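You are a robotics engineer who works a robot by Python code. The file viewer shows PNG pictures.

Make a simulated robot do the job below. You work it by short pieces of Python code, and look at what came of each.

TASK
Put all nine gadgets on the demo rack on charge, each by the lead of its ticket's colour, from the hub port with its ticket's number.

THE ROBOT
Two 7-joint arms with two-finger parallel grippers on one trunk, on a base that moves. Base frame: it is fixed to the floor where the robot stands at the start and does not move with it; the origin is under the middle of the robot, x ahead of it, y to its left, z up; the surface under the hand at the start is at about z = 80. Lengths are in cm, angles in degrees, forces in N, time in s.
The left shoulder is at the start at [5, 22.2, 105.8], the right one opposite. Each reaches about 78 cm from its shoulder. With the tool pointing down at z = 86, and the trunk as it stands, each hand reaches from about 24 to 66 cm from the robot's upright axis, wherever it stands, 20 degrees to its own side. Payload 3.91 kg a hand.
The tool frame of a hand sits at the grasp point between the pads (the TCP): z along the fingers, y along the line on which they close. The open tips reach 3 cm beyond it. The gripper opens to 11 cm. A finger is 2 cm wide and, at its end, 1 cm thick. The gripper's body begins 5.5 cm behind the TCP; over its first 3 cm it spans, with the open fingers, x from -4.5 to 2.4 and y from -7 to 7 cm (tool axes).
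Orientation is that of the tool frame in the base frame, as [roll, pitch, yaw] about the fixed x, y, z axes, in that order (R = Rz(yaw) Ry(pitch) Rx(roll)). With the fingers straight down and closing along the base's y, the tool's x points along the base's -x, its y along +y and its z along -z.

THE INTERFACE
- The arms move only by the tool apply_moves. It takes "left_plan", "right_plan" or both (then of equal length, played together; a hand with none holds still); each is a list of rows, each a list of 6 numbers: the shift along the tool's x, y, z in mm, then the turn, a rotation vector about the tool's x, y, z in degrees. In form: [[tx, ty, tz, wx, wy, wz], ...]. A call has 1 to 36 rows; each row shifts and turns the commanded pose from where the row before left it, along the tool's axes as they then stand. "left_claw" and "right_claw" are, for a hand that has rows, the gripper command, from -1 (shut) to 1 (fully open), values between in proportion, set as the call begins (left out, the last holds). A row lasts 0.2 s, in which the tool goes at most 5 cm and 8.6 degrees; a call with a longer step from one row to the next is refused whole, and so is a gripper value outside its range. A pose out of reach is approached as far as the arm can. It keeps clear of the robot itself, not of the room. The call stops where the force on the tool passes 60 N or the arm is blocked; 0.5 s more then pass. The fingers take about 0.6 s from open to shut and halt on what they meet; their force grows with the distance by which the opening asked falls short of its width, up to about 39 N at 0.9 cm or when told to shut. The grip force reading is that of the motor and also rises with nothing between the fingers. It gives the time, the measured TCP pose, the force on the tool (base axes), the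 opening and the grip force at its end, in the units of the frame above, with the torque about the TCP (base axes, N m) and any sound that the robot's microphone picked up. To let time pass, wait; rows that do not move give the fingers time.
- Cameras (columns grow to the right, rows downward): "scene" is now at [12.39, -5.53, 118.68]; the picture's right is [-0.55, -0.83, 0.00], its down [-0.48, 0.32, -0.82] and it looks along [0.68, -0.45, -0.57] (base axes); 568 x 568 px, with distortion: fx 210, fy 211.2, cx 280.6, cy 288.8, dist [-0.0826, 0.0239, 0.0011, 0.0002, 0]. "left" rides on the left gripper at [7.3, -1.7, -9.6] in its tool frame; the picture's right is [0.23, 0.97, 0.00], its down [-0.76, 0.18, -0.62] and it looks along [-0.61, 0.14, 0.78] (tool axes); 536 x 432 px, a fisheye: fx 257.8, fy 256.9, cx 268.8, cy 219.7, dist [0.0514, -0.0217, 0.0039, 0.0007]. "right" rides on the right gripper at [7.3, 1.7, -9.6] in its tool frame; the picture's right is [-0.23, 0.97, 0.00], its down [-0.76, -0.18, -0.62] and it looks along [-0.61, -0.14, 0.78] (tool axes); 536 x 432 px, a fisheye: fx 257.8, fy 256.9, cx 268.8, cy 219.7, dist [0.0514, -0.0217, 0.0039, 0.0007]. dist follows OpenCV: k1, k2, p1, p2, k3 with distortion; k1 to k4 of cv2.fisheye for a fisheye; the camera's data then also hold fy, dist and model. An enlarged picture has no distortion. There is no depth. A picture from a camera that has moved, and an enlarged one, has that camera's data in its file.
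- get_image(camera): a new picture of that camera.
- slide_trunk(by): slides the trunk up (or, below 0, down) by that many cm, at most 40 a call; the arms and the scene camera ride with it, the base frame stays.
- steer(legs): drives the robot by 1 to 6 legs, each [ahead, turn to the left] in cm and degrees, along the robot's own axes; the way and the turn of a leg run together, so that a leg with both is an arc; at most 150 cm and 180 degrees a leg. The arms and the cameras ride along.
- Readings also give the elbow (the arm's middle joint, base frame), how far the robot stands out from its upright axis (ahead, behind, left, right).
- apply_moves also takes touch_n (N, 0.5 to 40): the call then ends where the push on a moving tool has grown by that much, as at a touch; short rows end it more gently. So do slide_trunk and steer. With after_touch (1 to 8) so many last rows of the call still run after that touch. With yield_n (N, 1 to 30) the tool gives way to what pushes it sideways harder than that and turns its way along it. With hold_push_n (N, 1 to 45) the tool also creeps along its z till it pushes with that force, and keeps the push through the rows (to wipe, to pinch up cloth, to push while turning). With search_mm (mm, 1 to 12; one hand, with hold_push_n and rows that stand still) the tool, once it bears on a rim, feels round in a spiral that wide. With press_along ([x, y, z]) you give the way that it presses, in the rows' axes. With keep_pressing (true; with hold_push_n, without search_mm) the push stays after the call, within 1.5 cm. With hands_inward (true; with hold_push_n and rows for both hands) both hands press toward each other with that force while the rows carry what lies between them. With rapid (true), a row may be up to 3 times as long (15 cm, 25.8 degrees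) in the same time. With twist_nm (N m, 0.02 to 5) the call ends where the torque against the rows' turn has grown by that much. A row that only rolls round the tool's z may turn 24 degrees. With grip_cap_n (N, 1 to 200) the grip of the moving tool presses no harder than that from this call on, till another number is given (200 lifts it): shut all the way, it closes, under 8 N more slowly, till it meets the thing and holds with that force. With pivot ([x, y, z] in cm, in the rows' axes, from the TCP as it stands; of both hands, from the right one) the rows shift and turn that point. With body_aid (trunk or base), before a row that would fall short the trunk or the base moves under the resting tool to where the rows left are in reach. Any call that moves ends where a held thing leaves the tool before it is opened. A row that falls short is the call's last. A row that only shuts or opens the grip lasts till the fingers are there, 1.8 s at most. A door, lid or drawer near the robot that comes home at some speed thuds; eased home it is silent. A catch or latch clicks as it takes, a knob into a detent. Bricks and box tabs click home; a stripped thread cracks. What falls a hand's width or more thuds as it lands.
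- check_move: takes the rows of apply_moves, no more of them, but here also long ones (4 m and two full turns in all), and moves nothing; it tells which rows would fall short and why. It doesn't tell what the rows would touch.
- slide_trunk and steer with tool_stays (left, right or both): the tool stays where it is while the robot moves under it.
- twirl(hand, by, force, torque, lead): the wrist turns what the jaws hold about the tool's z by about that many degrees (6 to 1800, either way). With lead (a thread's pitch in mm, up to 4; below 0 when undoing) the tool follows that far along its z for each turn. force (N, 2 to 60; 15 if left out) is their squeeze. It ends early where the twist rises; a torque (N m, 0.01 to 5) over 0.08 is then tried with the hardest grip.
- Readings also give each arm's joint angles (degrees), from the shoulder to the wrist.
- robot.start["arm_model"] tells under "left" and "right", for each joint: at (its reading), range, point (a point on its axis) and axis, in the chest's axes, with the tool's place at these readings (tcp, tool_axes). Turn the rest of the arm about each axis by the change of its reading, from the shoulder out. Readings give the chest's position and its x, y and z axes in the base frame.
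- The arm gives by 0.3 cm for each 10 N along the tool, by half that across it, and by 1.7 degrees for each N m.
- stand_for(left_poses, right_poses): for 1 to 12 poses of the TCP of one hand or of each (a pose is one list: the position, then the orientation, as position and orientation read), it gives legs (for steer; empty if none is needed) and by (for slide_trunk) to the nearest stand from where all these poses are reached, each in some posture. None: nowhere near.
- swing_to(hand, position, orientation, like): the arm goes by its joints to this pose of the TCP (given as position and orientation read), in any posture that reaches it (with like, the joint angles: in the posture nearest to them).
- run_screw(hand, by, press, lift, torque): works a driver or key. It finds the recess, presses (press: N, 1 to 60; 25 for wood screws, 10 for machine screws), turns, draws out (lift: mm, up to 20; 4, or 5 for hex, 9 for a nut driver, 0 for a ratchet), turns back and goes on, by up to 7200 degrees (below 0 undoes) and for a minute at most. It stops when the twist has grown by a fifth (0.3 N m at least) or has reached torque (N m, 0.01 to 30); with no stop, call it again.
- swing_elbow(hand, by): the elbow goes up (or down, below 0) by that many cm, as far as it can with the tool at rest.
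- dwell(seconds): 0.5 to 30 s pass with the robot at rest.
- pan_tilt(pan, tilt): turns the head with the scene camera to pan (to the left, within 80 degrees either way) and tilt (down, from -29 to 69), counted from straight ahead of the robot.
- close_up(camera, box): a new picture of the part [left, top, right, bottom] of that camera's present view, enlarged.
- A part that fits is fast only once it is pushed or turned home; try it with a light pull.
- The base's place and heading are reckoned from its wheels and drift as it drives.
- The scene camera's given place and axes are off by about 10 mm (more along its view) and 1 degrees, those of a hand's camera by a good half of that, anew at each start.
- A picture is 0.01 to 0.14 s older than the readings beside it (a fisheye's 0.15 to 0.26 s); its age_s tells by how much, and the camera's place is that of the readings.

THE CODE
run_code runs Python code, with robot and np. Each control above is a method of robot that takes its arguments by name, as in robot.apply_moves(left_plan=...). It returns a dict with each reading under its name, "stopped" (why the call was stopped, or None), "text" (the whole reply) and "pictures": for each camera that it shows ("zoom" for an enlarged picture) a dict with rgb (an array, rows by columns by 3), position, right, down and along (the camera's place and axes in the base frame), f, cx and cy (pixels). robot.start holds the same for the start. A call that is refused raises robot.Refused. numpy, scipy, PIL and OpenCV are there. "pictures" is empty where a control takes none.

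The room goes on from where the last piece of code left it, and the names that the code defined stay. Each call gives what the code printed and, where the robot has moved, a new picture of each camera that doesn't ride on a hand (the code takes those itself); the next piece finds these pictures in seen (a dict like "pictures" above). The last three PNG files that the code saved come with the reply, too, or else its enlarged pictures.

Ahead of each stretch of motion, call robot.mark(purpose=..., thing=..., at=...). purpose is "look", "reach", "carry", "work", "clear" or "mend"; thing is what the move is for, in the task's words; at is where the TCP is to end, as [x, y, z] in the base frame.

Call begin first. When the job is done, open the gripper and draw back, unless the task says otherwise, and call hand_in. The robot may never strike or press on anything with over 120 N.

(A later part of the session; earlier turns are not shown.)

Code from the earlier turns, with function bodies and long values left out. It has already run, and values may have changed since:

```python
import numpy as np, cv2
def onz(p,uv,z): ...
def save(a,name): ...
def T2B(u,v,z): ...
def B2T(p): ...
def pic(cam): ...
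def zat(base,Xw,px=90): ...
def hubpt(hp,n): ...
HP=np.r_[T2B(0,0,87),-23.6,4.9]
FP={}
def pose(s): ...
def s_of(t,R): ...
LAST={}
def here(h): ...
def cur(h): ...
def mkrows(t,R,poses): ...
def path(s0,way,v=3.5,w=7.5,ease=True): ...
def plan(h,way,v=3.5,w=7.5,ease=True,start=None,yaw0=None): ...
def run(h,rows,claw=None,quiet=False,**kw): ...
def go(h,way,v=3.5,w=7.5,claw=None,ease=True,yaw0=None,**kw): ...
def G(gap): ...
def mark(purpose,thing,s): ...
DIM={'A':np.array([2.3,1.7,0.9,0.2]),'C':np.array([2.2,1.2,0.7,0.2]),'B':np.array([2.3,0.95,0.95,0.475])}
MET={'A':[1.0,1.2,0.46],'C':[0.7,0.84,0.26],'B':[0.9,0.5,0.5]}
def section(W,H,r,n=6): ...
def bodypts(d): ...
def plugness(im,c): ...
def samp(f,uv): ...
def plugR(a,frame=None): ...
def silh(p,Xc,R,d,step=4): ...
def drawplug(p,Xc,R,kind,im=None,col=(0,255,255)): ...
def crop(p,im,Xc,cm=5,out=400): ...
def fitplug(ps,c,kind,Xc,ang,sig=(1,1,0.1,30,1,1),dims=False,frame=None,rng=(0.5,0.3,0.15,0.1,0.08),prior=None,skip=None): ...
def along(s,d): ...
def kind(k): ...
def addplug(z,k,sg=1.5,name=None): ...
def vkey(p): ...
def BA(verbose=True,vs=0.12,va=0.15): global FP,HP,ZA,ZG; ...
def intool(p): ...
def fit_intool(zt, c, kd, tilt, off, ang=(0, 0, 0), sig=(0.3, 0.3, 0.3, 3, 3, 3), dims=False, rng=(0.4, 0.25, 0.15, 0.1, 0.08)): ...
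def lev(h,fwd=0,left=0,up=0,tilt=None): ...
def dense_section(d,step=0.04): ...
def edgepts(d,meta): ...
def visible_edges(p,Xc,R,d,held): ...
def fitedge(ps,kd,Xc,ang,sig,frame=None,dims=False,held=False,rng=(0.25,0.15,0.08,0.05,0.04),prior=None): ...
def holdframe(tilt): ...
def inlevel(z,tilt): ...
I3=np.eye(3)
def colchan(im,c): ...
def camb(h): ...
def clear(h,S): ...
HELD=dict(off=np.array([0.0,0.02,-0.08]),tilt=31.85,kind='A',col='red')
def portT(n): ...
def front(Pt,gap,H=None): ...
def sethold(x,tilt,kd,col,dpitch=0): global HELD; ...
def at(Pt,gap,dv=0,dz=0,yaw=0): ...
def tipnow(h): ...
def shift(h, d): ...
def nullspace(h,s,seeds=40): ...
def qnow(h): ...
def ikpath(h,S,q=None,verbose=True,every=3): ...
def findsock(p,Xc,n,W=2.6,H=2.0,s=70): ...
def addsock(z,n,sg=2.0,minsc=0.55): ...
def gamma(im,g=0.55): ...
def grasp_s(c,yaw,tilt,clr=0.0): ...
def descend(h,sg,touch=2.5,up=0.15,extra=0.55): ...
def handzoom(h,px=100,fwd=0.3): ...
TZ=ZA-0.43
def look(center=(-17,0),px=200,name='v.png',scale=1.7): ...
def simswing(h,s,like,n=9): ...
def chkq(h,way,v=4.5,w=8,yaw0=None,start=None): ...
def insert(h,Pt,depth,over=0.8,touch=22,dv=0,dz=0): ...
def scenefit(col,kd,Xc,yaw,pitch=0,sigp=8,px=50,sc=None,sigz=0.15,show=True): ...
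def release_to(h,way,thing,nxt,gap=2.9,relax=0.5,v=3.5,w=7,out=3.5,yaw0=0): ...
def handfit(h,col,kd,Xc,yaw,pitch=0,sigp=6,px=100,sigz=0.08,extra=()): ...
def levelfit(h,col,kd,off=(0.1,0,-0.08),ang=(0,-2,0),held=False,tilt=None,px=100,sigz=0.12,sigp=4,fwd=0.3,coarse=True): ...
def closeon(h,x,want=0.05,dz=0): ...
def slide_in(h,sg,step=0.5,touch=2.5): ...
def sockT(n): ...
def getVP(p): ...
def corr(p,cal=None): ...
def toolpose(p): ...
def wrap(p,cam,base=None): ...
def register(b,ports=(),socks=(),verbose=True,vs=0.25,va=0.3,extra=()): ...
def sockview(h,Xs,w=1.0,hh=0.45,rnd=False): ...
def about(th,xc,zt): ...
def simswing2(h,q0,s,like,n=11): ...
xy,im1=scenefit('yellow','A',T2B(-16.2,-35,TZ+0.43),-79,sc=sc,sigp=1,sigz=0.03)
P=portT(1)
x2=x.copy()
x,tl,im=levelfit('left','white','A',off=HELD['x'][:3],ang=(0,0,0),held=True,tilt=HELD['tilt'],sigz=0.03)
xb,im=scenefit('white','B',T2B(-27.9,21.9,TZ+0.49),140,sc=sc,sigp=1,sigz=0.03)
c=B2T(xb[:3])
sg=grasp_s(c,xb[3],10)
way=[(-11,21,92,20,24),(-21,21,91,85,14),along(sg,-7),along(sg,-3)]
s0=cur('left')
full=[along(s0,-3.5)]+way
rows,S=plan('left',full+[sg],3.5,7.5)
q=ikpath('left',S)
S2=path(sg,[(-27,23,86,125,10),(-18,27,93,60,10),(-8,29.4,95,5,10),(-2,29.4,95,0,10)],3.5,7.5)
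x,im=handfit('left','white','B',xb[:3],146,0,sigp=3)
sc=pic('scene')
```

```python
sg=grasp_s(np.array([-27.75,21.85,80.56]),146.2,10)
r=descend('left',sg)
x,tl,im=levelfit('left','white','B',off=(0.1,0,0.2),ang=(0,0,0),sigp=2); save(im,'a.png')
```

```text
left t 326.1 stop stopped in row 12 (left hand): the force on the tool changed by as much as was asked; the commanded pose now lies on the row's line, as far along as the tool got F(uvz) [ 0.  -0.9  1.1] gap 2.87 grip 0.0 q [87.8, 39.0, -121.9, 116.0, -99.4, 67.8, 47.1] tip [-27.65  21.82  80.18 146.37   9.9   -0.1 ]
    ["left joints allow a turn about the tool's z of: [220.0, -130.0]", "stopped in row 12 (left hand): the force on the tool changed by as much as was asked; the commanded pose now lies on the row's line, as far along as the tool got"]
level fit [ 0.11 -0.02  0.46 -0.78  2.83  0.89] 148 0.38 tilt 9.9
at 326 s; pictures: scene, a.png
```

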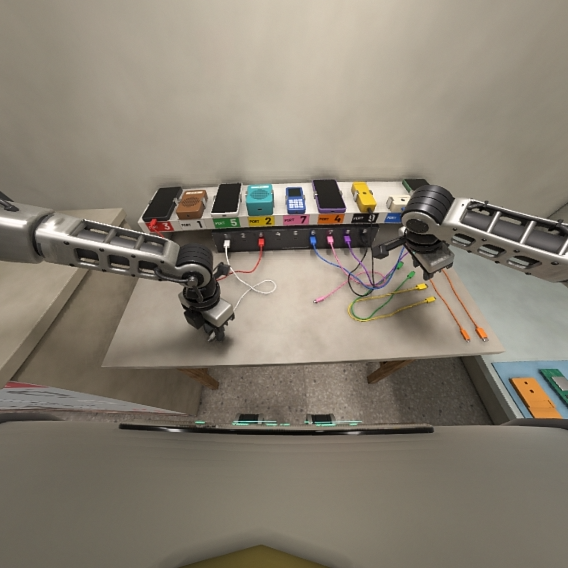

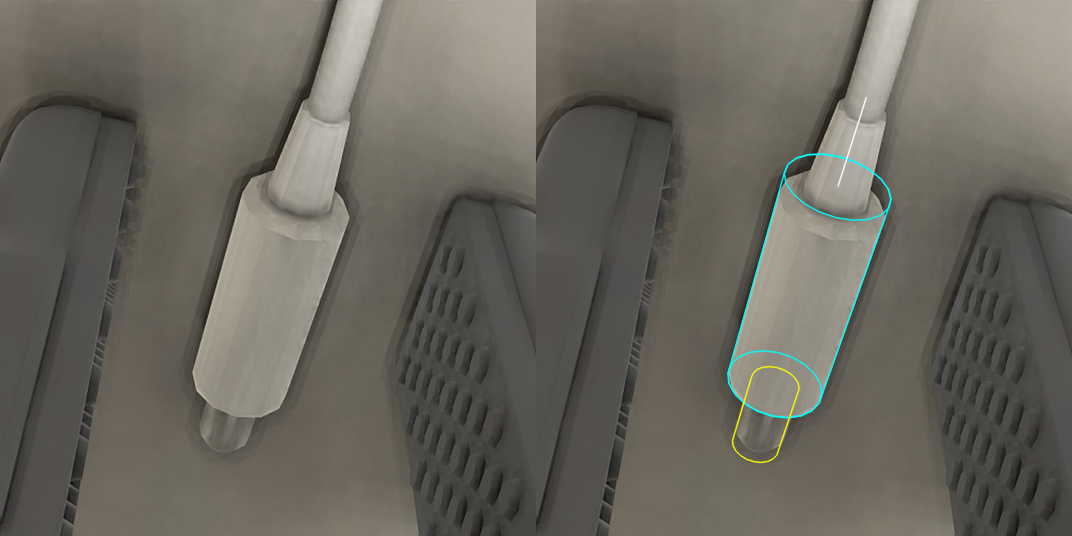

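```python
print(DIM['B'],MET['B']); ims=[]
for off in[(0.3,0,0.35),(0.45,0,0.25)]:
    x,tl,im=levelfit('left','white','B',off=off,ang=(0,0,0),sigp=0.7,sigz=0.08); ims.append(im[:,536:])
save(np.hstack(ims),'a.png')
```

```text
[2.4  0.98 0.98 0.49] [0.9, 0.5, 0.5]
level fit [ 0.29 -0.    0.36  0.05 -2.38  1.22] 142 0.68 tilt 9.9
level fit [ 0.35  0.01  0.3  -0.04 -2.    1.2 ] 142 0.72 tilt 9.9
at 326 s; pictures: a.png
```

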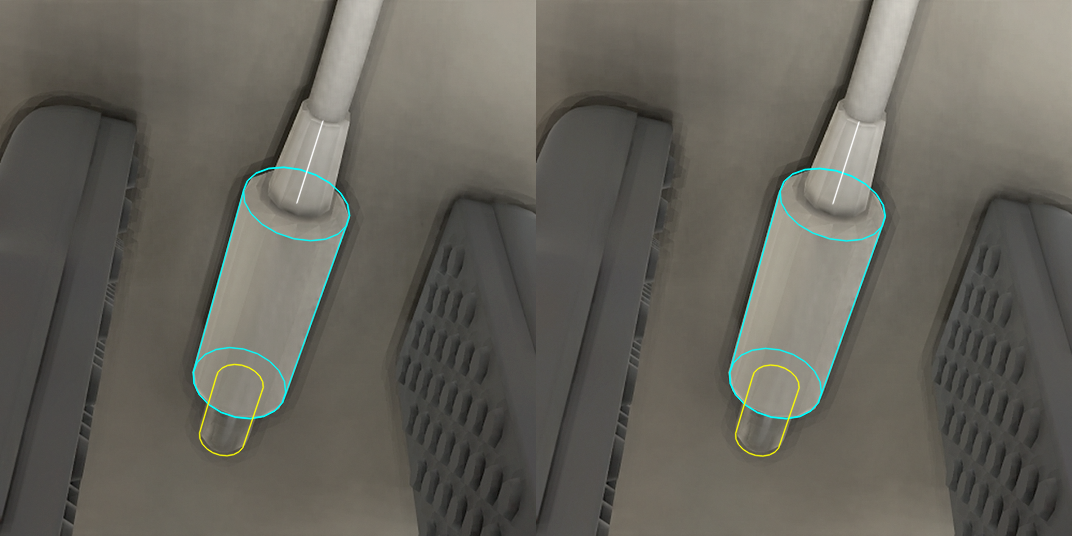

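```python
x[:3]=[0.3,0,0.35]
r=closeon('left',x,want=0.2,dz=0.06)
x,tl,im=levelfit('left','white','B',off=(0.2,0,0.28),ang=(0,-2,0),held=True,sigz=0.06,sigp=2); save(im,'a.png')
```

```text
left t 326.8 stop None F(uvz) [-0.1  0.6 -0.2] gap 0.86 grip 38.7 q [88.0, 39.2, -121.9, 116.3, -99.4, 67.9, 47.2] tip [-27.77  21.9   80.17 146.37   9.9   -0.1 ]
    ["left joints allow a turn about the tool's z of: [220.0, -130.0]"]
level fit [ 0.21 -0.    0.36  0.65  3.78  0.  ] 46 0.52 tilt 9.9
at 327 s; pictures: scene, a.png
```

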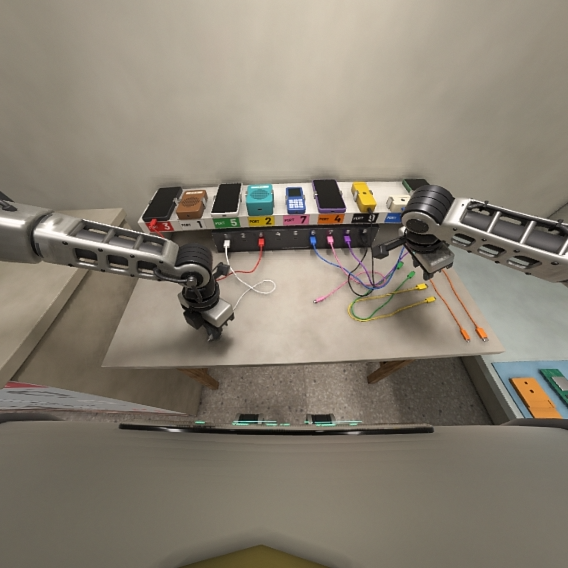

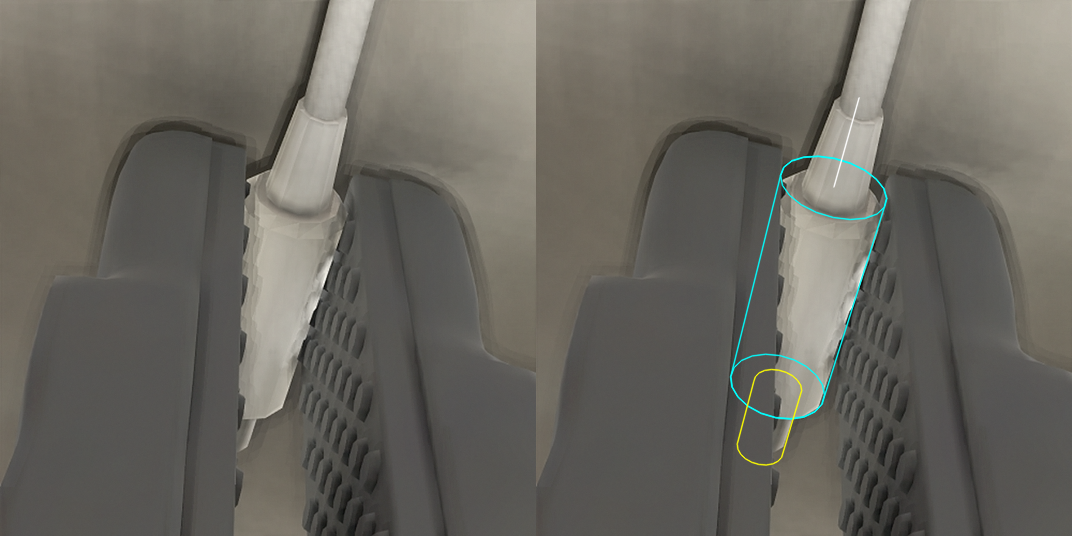

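```python
x2=x.copy(); x2[:6]=[0.29,0,0.34,0,-0.8,0]; sethold(x2,tl,'B','white'); P=sockT(2)
way=[(-27,23,86,125,10),(-18,27,93,60,10),(-8,29.4,94.6,5,10),at(P,2.2),at(P,0.7)]
rows,S=plan('left',way,3,7.5); clear('left',S); txt=chkq('left',way); print(txt,len(rows))
if 'every row' in txt:
    mark('carry','white lead, gadget plug',at(P,0))
    r=go('left',way,3,7.5)
    here('left'); ims=register(LAST['left'],ports=(2,4),socks=(2,3,4))
    z,s=handzoom('left',100,0.3); q=inlevel(z,HELD['tilt']); g=gamma(z['rgb'],0.8); save(np.hstack([g,drawplug(q,x2[:3],plugR(x2[3:6],I3),'B',g)]),'a.png')
    print(tipnow('left')-P, cur('left'))
    save(np.hstack([cv2.resize(sockview('left',FP['g2'],0.3,0.3,rnd=True),(562,432)),LAST['left']['rgb']]),'b.png'); look((-14,15),170,'v.png',1.5)
```

```text
body max u -14.0, body/camera min z 89.3, tips min z 81.18
every row is in reach 22
left t 331.7 stop None F(uvz) [-0.2  0.5 -1. ] gap 0.86 grip 39.1 q [101.7, 42.0, -112.8, 81.7, -86.3, 68.6, -138.9] tip [-2.84 29.48 94.46  0.11 10.6   0.1 ]
    ["left joints allow a turn about the tool's z of: [30.0, -310.0]"]
reg ['p2', 'p4', 'g3'] [ 0.03  0.09 -0.02] [ 0.04  0.22 -0.06] max err 0.013
[-0.54  0.08 -0.09] [-2.93 29.49 94.33  0.   10.35  0.05]
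at 332 s; pictures: scene, a.png, b.png, v.png
```

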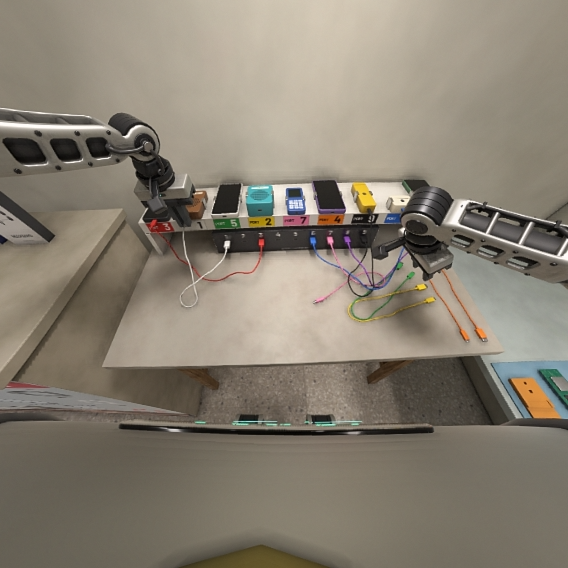

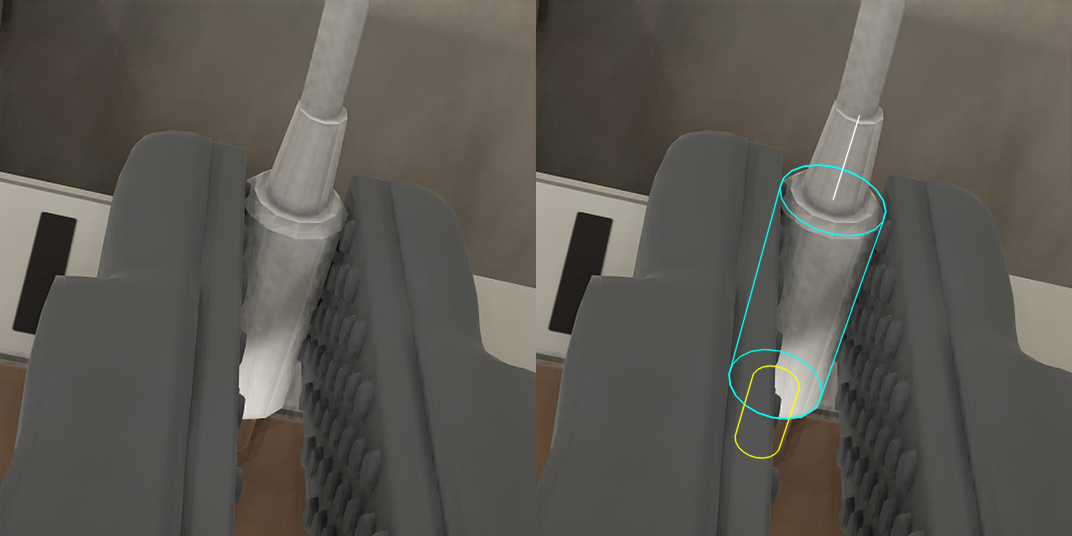

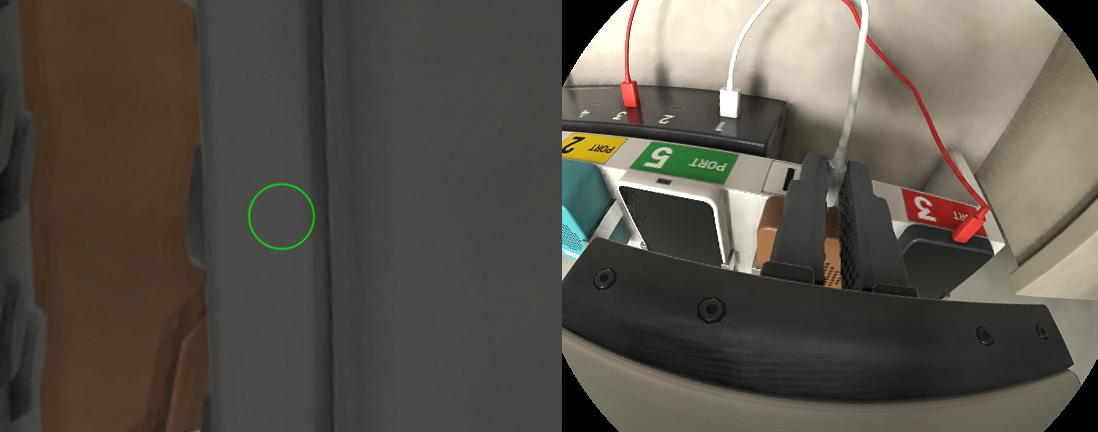

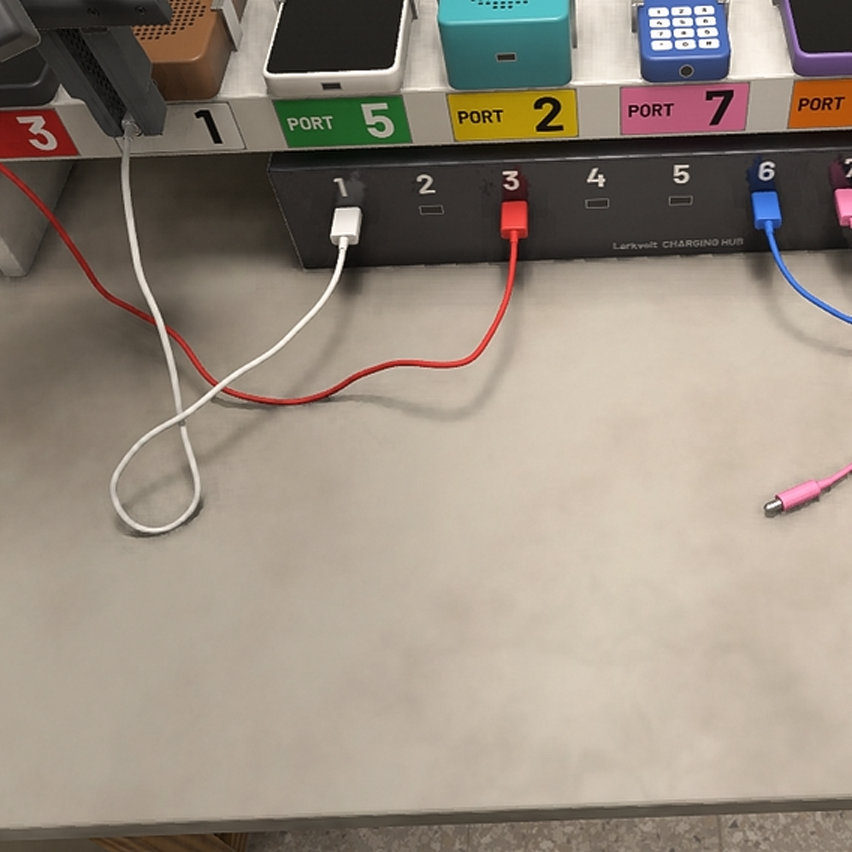

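```python
mark('work','white lead, gadget plug',at(P,-0.9))
r=insert('left',P,0.9,over=0.65,touch=20)
here('left'); ims=register(LAST['left'],ports=(2,4),socks=(3,4)); print(tipnow('left')-P)
z,s=handzoom('left',100,0.3); q=inlevel(z,HELD['tilt']); g=gamma(z['rgb'],0.8); save(np.hstack([g,drawplug(q,x2[:3],plugR(x2[3:6],I3),'B',g)]),'a.png')
```

```text
left t 334.4 stop None F(uvz) [-10.6   0.3   0.6] gap 0.86 grip 39.1 q [100.2, 39.1, -111.7, 75.4, -84.5, 69.4, -142.5] tip [-1.35 29.48 94.5  -0.11 10.    0.  ]
    ["left joints allow a turn about the tool's z of: [30.0, -320.0]", 'heard: snap']
   torque [0.08, 0.23, 0.05] tip-port (unregistered) [ 1.06 -0.01 -0.06]
reg ['p2', 'p4', 'g3'] [-0.04  0.09 -0.1 ] [-0.13  0.18 -0.15] max err 0.010
[ 1.02 -0.05 -0.12]
at 334 s; pictures: scene, a.png
```

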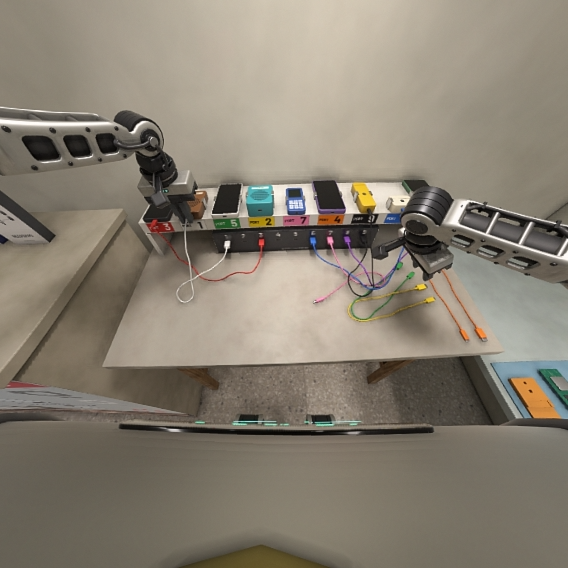

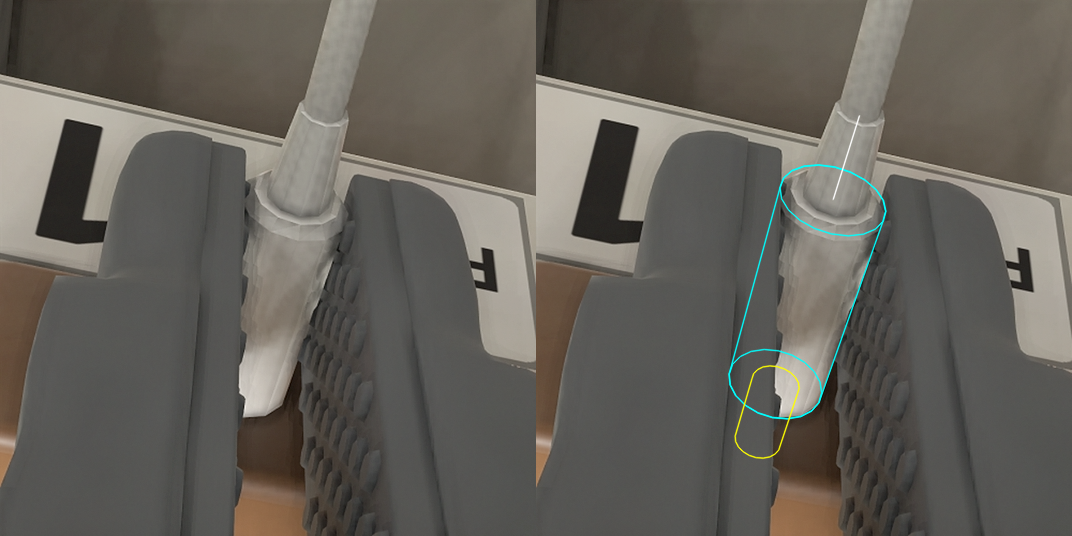

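```python
way=[(-9,31,99,5,12),(-18,36,98.5,25,15)]
s0=cur('left'); S=path(s0,[along(s0,-3.5)]+way,3.5,7); ikpath('left',S)
r=release_to('left',way,'white lead, gadget plug','white lead, gadget plug',gap=2.8,relax=0.4) if False else None
def release_only(h,way,thing,gap=2.9,relax=0.5,v=3.5,w=7,out=3.5):
    s0=cur(h); mark('clear',thing,way[-1])
    run(h,[shift(h,[-relax/2,0,0])]*2,quiet=True)
    t,R=here(h); s0=s_of(t,R); S=path(s0,[along(s0,-out)]+way,v,w); clear(h,S)
    rows=[[0]*6]+mkrows(t,R,[pose(s) for s in S])
    c=robot.check_move(**{h+'_plan':rows})['text']
    if 'every row' not in c: print('NOT RUN',c); return None
    return run(h,rows,claw=G(gap))
r=release_only('left',way,'white lead, gadget plug',gap=2.8,relax=0.4)
sc=pic('scene'); save(zat(sc,FP['g2'],40)['rgb'],'b.png')
xy,im1=scenefit('yellow','A',xy[:3],-77.5,sc=sc,sigp=1,sigz=0.03)
sgy=grasp_s(B2T(xy[:3]),xy[3],30); mark('reach','yellow lead, hub plug',sgy)
r=go('right',[along(sgy,-3)],3,7)
here('right'); ims=register(LAST['right'],ports=(),socks=())
x,im=handfit('right','yellow','A',xy[:3],-77.5,0,sigp=2); save(np.hstack([im[:432],LAST['right']['rgb']]),'a.png')
```

```text
[-1. 29. 96. -0. 10.] [  97.   40. -104.   75.  -88.   75. -143.] e0.0 elb [-30.  45. 121.] wr [ -5.  29. 118.]
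  [-9. 31. 99.  5. 12.] [  98.   55.  -97.  101.  -95.   81. -127.] e0.0 elb [-35.  50. 121.] wr [-14.  31. 121.]
  [-17.  35.  99.  22.  15.] [  96.   71.  -94.  121. -101.   86. -105.] e0.0 elb [-41.  55. 120.] wr [-22.  33. 120.]
  [-18.  36.  98.  25.  15.] [  95.   73.  -93.  123. -102.   87. -102.] e0.0 elb [-42.  55. 119.] wr [-23.  34. 120.]
body max u -99.0, body/camera min z 103.8, tips min z 95.72
left t 337.5 stop None F(uvz) [ 0.2 -0.2  0. ] gap 2.76 grip 0.1 q [117.1, 71.4, -117.0, 123.7, -99.1, 81.2, -100.6] tip [-17.81  36.1   98.67  25.31  15.7   -0.29]
    ["left joints allow a turn about the tool's z of: [70.0, -270.0]"]
yellow A [-16.3  -34.95  80.5 ] [-77.67  -0.6    0.15] 201 0.22
right t 338.7 stop None F(uvz) [-0.   0.1  0.5] gap 3.18 grip 0.0 q [55.6, 55.3, -75.7, 101.6, 42.6, -96.1, 122.0] tip [-16.78 -33.22  83.1  -77.36  30.2   -0.09]
    ["right joints allow a turn about the tool's z of: [120.0, -310.0]"]
reg [] [0. 0. 0.] [0. 0. 0.] max err -1.000
yellow A [-16.19 -35.15  80.03] [-78.67  -0.95   0.16] 194 0.24
at 339 s; pictures: scene, b.png, a.png
```

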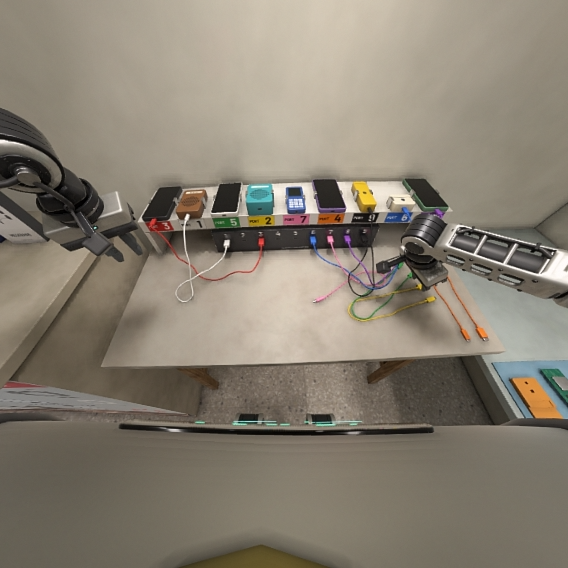

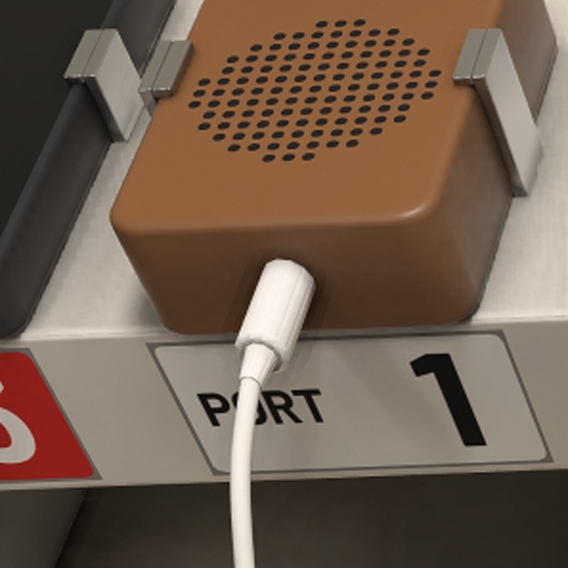

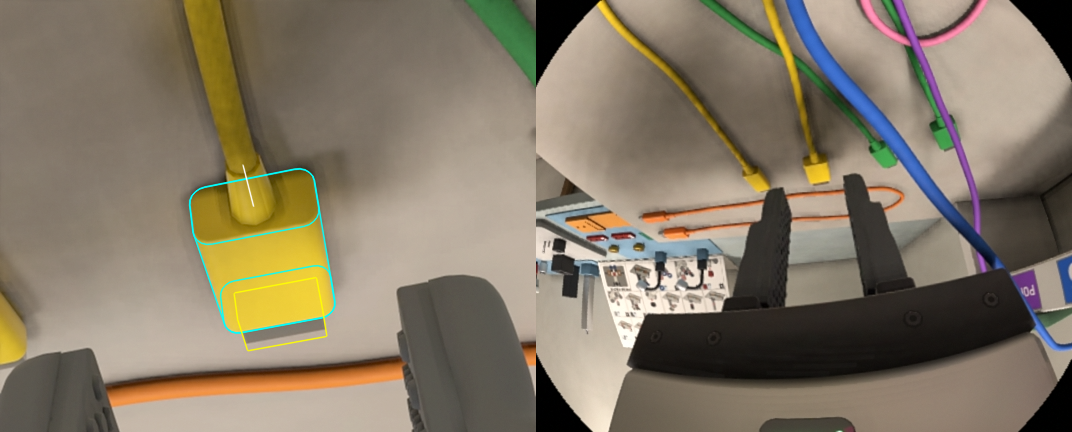

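```python
sg=grasp_s(np.array([-16.22,-35.0,80.5]),-78.5,30); sg[2]-=0.25
r=descend('right',sg)
x,tl,im=levelfit('right','yellow','A',ang=(0,0,0),sigp=2); save(np.hstack([im[:432],LAST['right']['rgb']]),'a.png')
```

```text
right t 342.0 stop None F(uvz) [ 0.3  0.1 -0.9] gap 3.18 grip 0.1 q [53.4, 54.7, -75.8, 96.0, 41.4, -91.3, 120.8] tip [-16.28 -34.98  80.66 -78.76  30.    -0.09]
    ["right joints allow a turn about the tool's z of: [120.0, -310.0]", 'a touch in row 11; it went on from row 13']
level fit [ 0.07 -0.05 -0.14  0.01 -0.6   0.11] 186 0.27 tilt 30.0
at 342 s; pictures: scene, a.png
```

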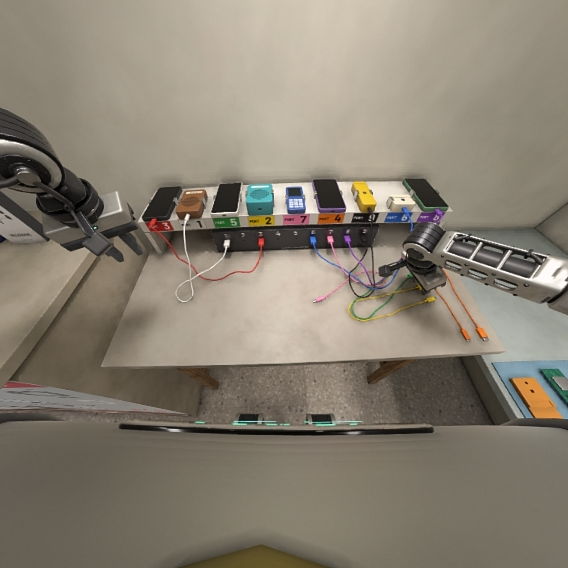

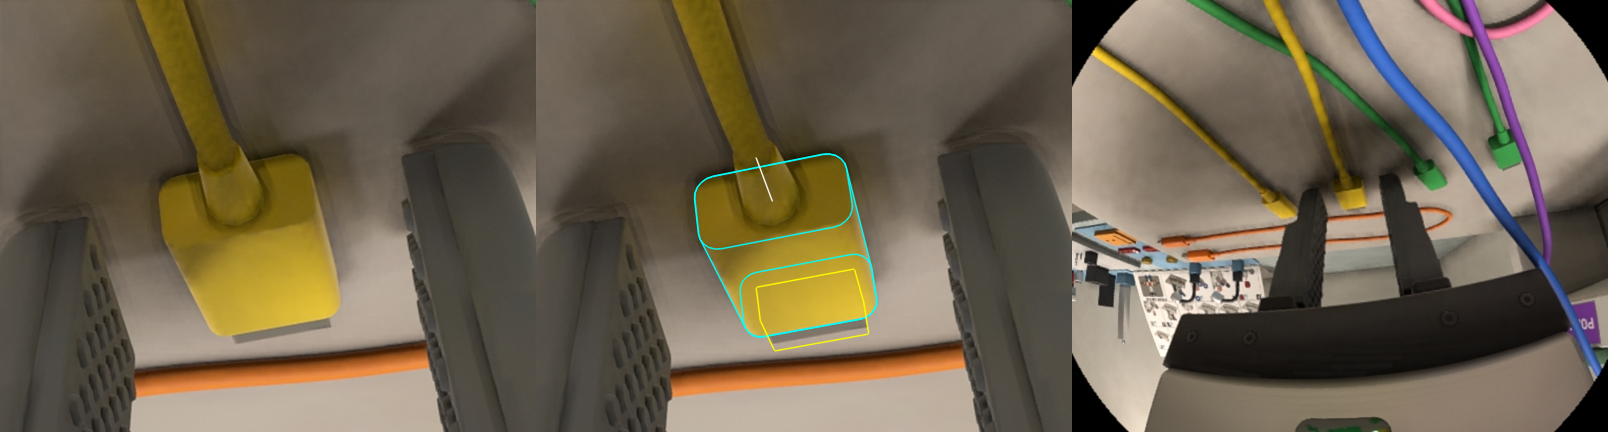

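```python
r=closeon('right',x,want=0.2)
x,tl,im=levelfit('right','yellow','A',off=(0.15,0,-0.16),ang=(0,0,0),held=True,sigz=0.03,sigp=1); save(im,'a.png')
x2=x.copy(); x2[3]=0; x2[5]=0; sethold(x2,tl,'A','yellow',dpitch=0.8)
P3=sockT(3); print(P3,sockT(4))
for s in[(-1.3,P3[1],P3[2],0,15),(-1.3,P3[1],P3[2],0,20),(-1.3,P3[1],P3[2],0,25),(-1.3,P3[1],P3[2],0,30),(-25,24,108,60,35),(-25,20,105,45,30)]:
    print(s); nullspace('right',np.array(list(s)+[0.]),seeds=20)
```

```text
right t 342.7 stop None F(uvz) [ 0.5 -1.   0.2] gap 1.52 grip 39.1 q [53.3, 54.7, -75.7, 96.2, 41.4, -91.5, 121.0] tip [-16.36 -34.91  80.62 -78.76  30.    -0.09]
    ["right joints allow a turn about the tool's z of: [120.0, -310.0]"]
level fit [ 0.16  0.   -0.17 -0.36 -1.72  1.45] 66 0.16 tilt 30.0
[ 0.01 19.6  94.15] [-0.01  9.79 95.56]
(-1.3, np.float64(19.604047051564105), np.float64(94.14617369944928), 0, 15)
(-1.3, np.float64(19.604047051564105), np.float64(94.14617369944928), 0, 20)
(-1.3, np.float64(19.604047051564105), np.float64(94.14617369944928), 0, 25)
(-1.3, np.float64(19.604047051564105), np.float64(94.14617369944928), 0, 30)
(-25, 24, 108, 60, 35)
   [ 162.  -21. -130.  104. -163.  -14.  -24.] elbow [-45.  -5. 144.] m 1
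   [102.  -1. -84. 104.  77. -68.  48.] elbow [-26. -15. 124.] m 22
   [ 74.  -9. -63. 104.  56. -95.  37.] elbow [-27. -11. 111.] m 14
   [  59.  -19.  -52.  104.   40. -109.   24.] elbow [-31.  -6. 105.] m 4
   [ 114.   -1.  -94.  104.  -94.   55. -129.] elbow [-28. -15. 130.] m 22
   [  88.   -4.  -73.  104. -113.   82. -136.] elbow [-26. -14. 117.] m 19
(-25, 20, 105, 45, 30)
   [ 92.  -1. -80. 109.  68. -85.  62.] elbow [-26. -15. 119.] m 22
   [  60.  -13.  -58.  109.   40. -114.   42.] elbow [-30.  -9. 105.] m 1
   [ 113.    0.  -95.  109.  -98.   64. -112.] elbow [-28. -16. 129.] m 23
   [  95.   -0.  -82.  109. -110.   82. -116.] elbow [-26. -16. 121.] m 23
   [  60.  -13.  -58.  109. -140.  114. -138.] elbow [-30.  -9. 105.] m 1
at 343 s; pictures: scene, a.png
```

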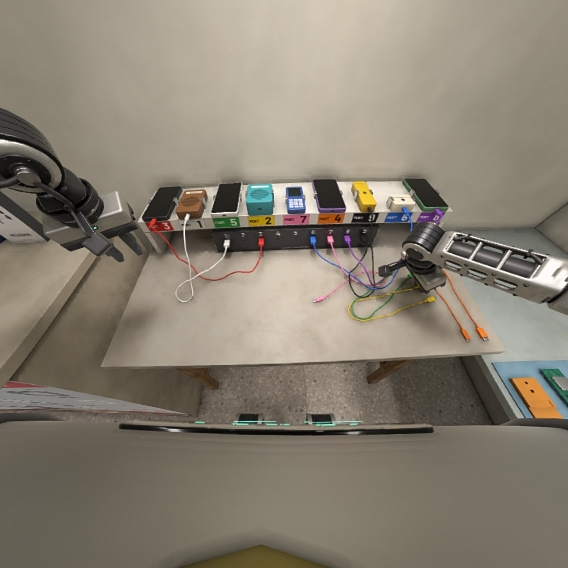

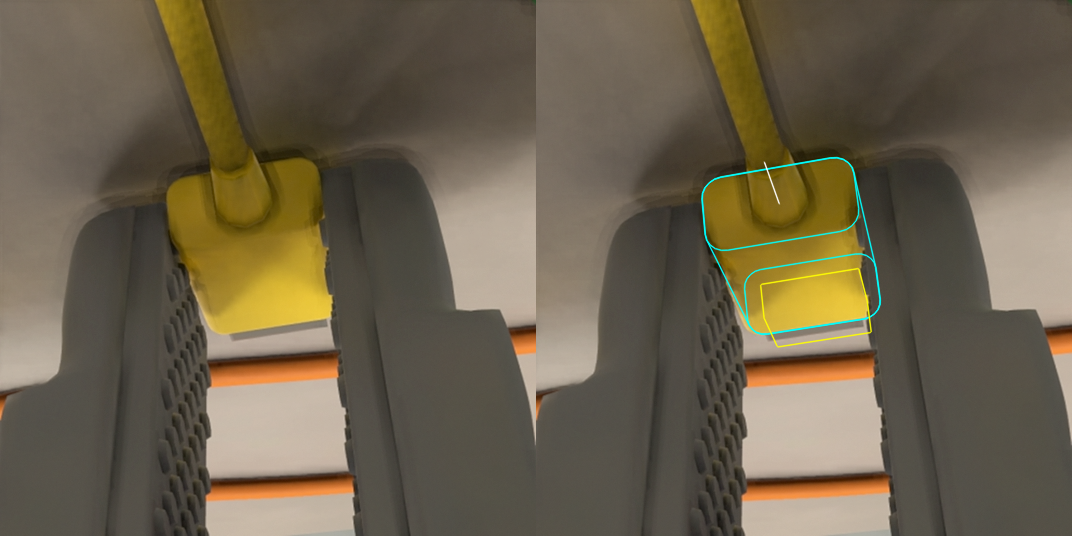

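```python
P=portT(2)
way=[(-18,-34,84,-76,28),(-25,-28,87,-60,18),(-28,-14,88,-20,10),(-27,4,89,15,14)]
rest=[(-24,18,97,35,28),(-12,16.5,90,10,30),at(P,2.2,dz=0.3),at(P,0.7)]
rows,S=plan('right',way,3.5,7.5); clear('right',S); txt=chkq('right',way+rest); print(txt,len(rows)); ikpath('right',S)
if 'every row' in txt:
    mark('carry','yellow lead, hub plug',at(P,0))
    r=go('right',way,3.5,7.5)
    look((-18,-10),190,'v.png',1.7)
```

```text
body max u -9.9, body/camera min z 87.4, tips min z 81.62
every row is in reach 17
  [-17. -35.  82. -78.  29.] [ 54.  57. -75. 100.  43. -93. 121.] e0.0 elb [-42. -41. 108.] wr [-19. -24. 101.]
  [-23. -30.  86. -66.  21.] [ 57.  69. -76. 122.  53. -92. 118.] e0.0 elb [-46. -44. 112.] wr [-26. -23. 107.]
  [-27. -23.  87. -46.  14.] [ 60.  69. -79. 133.  57. -89. 109.] e0.0 elb [-45. -44. 112.] wr [-30. -20. 109.]
  [-28. -16.  88. -26.  10.] [ 66.  60. -85. 136.  60. -90. 100.] e0.0 elb [-41. -42. 111.] wr [-31. -15. 110.]
  [-28.  -7.  88.  -5.  11.] [ 75.  41. -94. 134.  62. -89.  96.] e0.0 elb [-33. -36. 112.] wr [-32.  -7. 110.]
  [-27.   2.  89.  12.  13.] [ 82.  22. -99. 126.  63. -85.  91.] e0.0 elb [-28. -27. 114.] wr [-32.   1. 110.]
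  [-27.   4.  89.  15.  14.] [  83.   19. -100.  124.   63.  -83.   90.] e0.0 elb [-27. -26. 114.] wr [-32.   3. 110.]
right t 346.7 stop None F(uvz) [0.6 0.3 0. ] gap 1.52 grip 39.3 q [63.6, 19.6, -83.1, 123.9, 53.6, -99.3, 80.4] tip [-27.14   4.17  89.1   15.46  14.2    0.29]
    ["right joints allow a turn about the tool's z of: [100.0, -270.0]"]
at 347 s; pictures: scene, v.png
```

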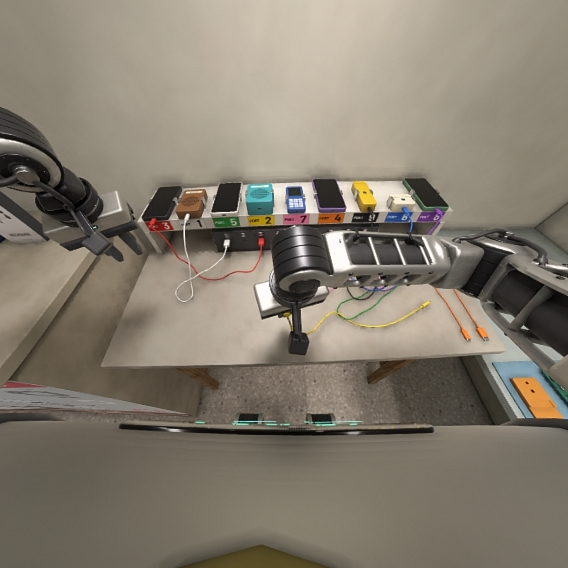

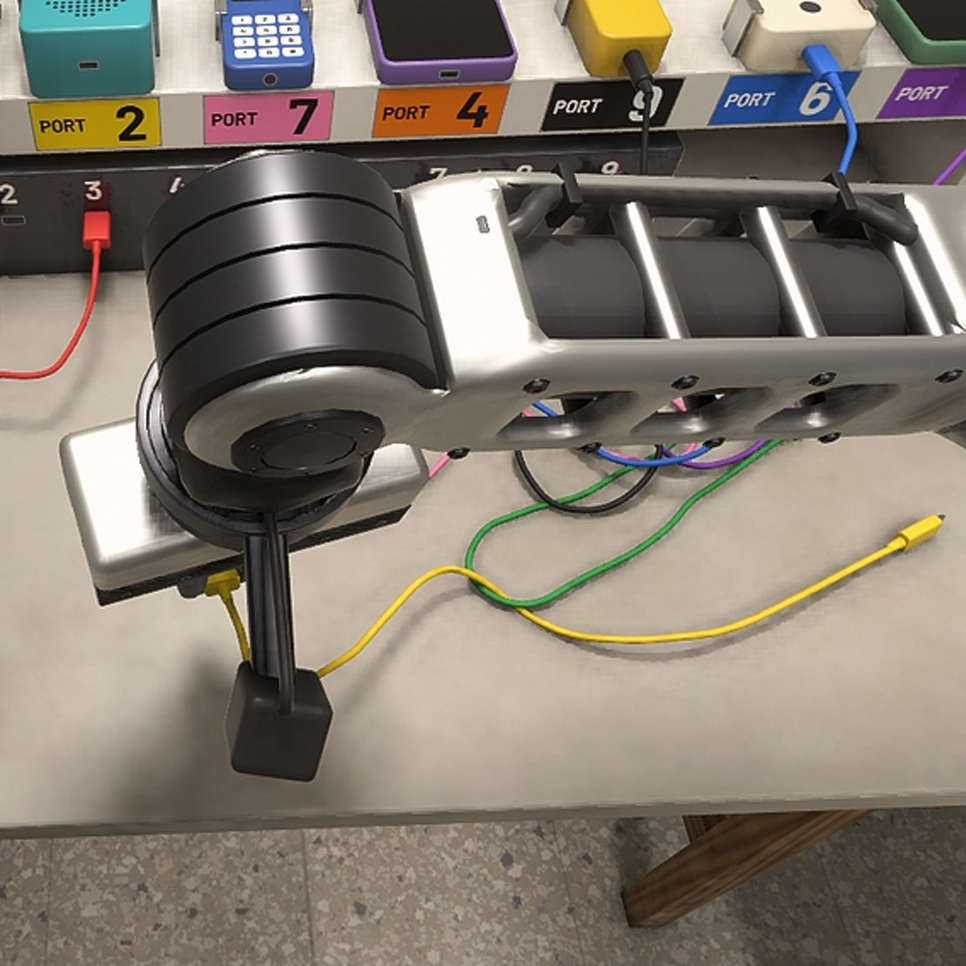

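```python
way=[(-24,14,90,25,24),(-18,18,90,20,30),(-9,16.3,88,5,30),at(P,2.2,dz=0.3),at(P,0.7)]
rows,S=plan('right',way,3,7.5); clear('right',S); txt=chkq('right',way+[at(P,-1.5)]); print(txt,len(rows)); ikpath('right',S)
if 'every row' in txt:
    r=go('right',way,3,7.5)
    here('right'); ims=register(LAST['right'],ports=(4,5),socks=(3,4))
    x,tl,im=levelfit('right','yellow','A',off=HELD['x'][:3],ang=(0,0,0),held=True,tilt=HELD['tilt'],sigz=0.03,sigp=1); save(im,'a.png')
    print(tipnow('right')-P, cur('right'))
    save(np.hstack([cv2.resize(sockview('right',hubpt(HP,2),1.38,0.63),(562,432)),LAST['right']['rgb']]),'b.png'); look((-18,-10),190,'v.png',1.5)
```

```text
body max u -3.5, body/camera min z 90.2, tips min z 84.69
every row is in reach 13
  [-27.   6.  89.  18.  15.] [ 72.  18. -90. 123.  57. -93.  84.] e0.0 elb [-28. -25. 109.] wr [-33.   4. 111.]
  [-24.  13.  90.  25.  23.] [ 81.   5. -98. 112.  55. -82.  83.] e0.0 elb [-26. -18. 113.] wr [-32.  10. 110.]
  [-17.  18.  90.  19.  30.] [ 78.  -3. -96.  94.  48. -80.  81.] e0.0 elb [-27. -14. 112.] wr [-28.  14. 109.]
  [-9. 16. 88.  5. 30.] [ 74.  -6. -92.  74.  45. -78.  78.] e0.0 elb [-27. -12. 110.] wr [-20.  15. 107.]
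  [-3. 16. 85. -0. 31.] [ 69. -12. -87.  53.  41. -72.  71.] e0.0 elb [-28.  -9. 108.] wr [-14.  16. 104.]
right t 355.0 stop None F(uvz) [-0.7  0.1  0.2] gap 1.52 grip 38.8 q [67.1, -12.6, -84.1, 53.9, 36.6, -73.3, 69.5] tip [-3.26 15.79 85.31  0.03 30.9  -0.26]
    ["right joints allow a turn about the tool's z of: [120.0, -250.0]"]
reg ['p4', 'p5'] [-0.01  0.    0.06] [-0.11  0.02  0.02] max err 0.008
level fit [ 0.13  0.01 -0.15 -0.43 -1.57  1.21] 89 0.2 tilt 30.0
[-0.96  0.09  0.03] [-3.28 15.66 85.24  0.01 30.74 -0.33]
at 357 s; pictures: scene, a.png, b.png, v.png
```

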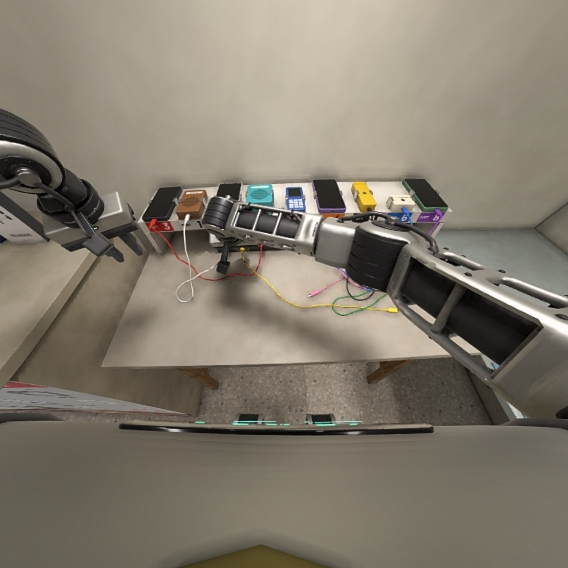

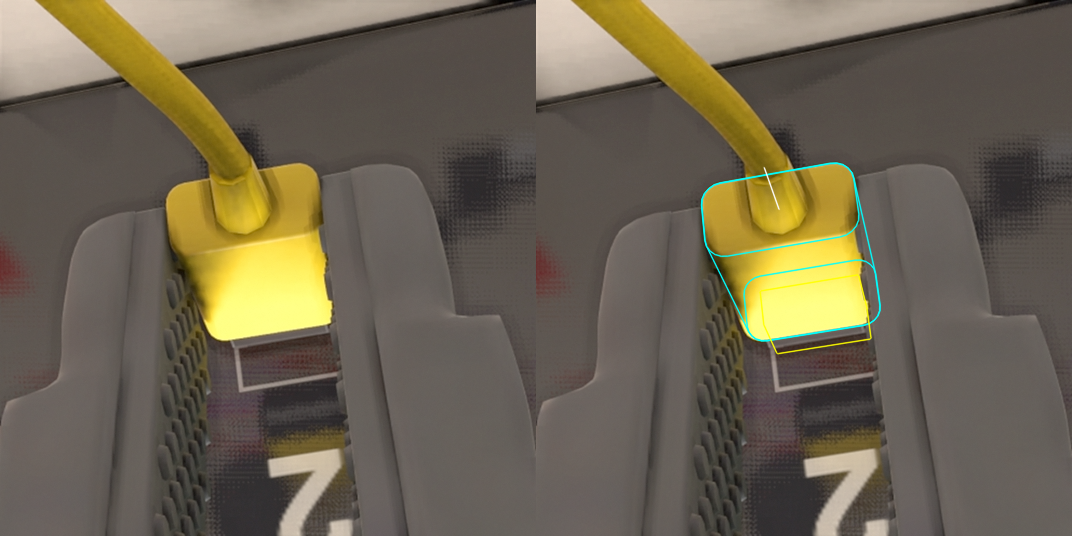

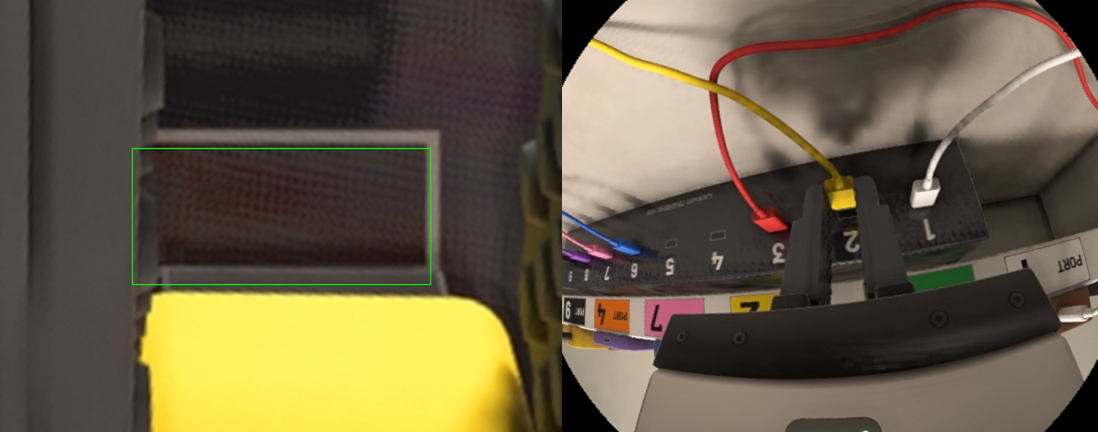

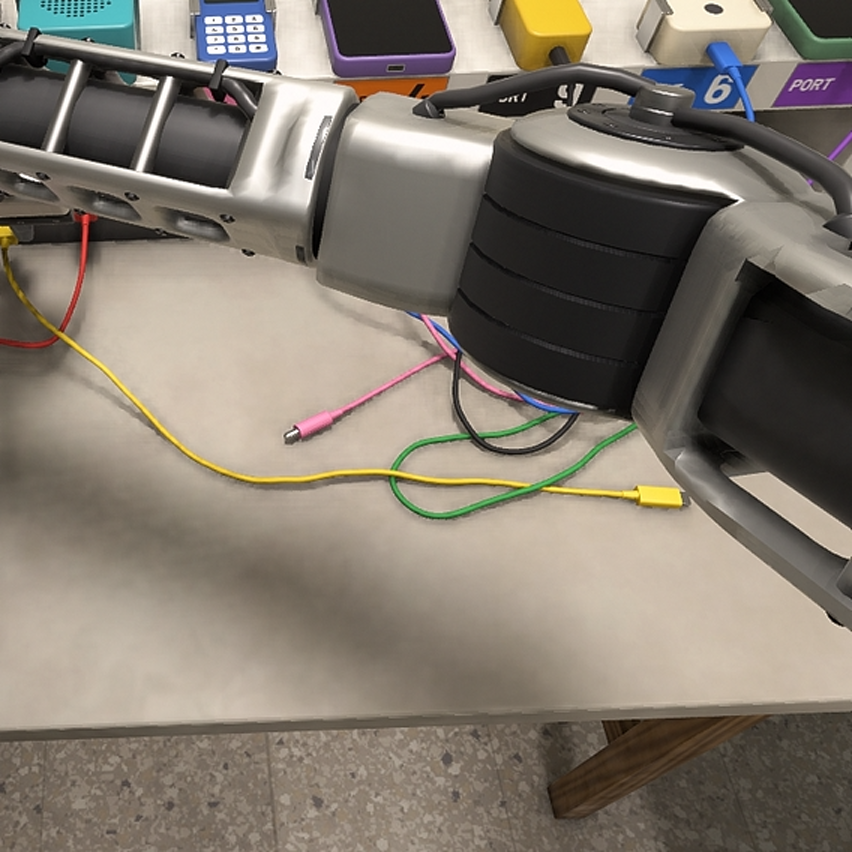

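```python
x2=x.copy(); x2[3]=-0.2; x2[5]=0.6; sethold(x2,tl,'A','yellow',dpitch=0.8); mark('work','yellow lead, hub plug',at(P,-0.95))
r=insert('right',P,0.95,over=0.8,dz=0.07,dv=-0.04)
here('right'); ims=register(LAST['right'],ports=(4,5)); x,tl,im=levelfit('right','yellow','A',off=HELD['x'][:3],ang=(0,0,0),held=True,tilt=HELD['tilt'],sigz=0.03); save(im,'a.png'); print(tipnow('right')-P); print(r['text'])
```

```text
right t 360.7 stop None F(uvz) [-15.3  -1.6   0.2] gap 1.52 grip 39.3 q [68.1, -16.1, -82.1, 43.7, 38.8, -69.5, 63.4] tip [-1.24 15.61 85.18  0.19 29.8  -0.17]
    ["right joints allow a turn about the tool's z of: [120.0, -240.0]", 'heard: snap']
   torque [0.13, 0.36, -0.02] tip-port (unregistered) [ 1.09 -0.01 -0.08]
reg ['p4', 'p5'] [ 0.01 -0.03  0.1 ] [-0.19  0.03  0.06] max err 0.014
level fit [ 0.08  0.01 -0.14 -0.29 -1.8   0.8 ] 88 0.1 tilt 30.0
[ 1.11 -0.05 -0.03]
t: 360.7
left_position: [67.45, -7.19, 101.52]
left_orientation: [-179.9, 15.6, -177.7]
left_ft_force: [0.5, 0.0, -0.5]
left_torque: [0.0, -0.02, -0.05]
left_finger_gap: 2.76
left_finger_force: 0.1
left_joint angles: [117.0, 71.3, -117.0, 123.5, -99.1, 81.1, -100.7]
left_elbow: [53.04, 19.77, 122.38]
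right_position: [74.18, -31.98, 87.78]
right_orientation: [-179.8, 29.8, 157.3]
right_ft_force: [-14.7, 4.5, 0.2]
right_torque: [0.13, 0.36, -0.02]
right_finger_gap: 1.52
right_finger_force: 39.3
right_joint angles: [68.1, -16.1, -82.1, 43.7, 38.8, -69.5, 63.4]
right_elbow: [40.98, -42.81, 108.09]
right joints allow a turn about the tool's z of: [120.0, -240.0]
trunk travel left (down, up): [-42.3, 6.0]
robot x, y, heading: [18.15, -18.86, -25.0]
stands out: [58.9, 29.3, 56.6, 29.3]
chest position: [17.91, -18.75, 118.15]
chest axes: [[0.905, -0.4255, 0.0015], [0.4255, 0.905, 0.0002], [-0.0014, 0.0005, 1.0]]
head pan, tilt: [0.0, 55.1]
heard: snap
at 362 s; pictures: scene, a.png
```

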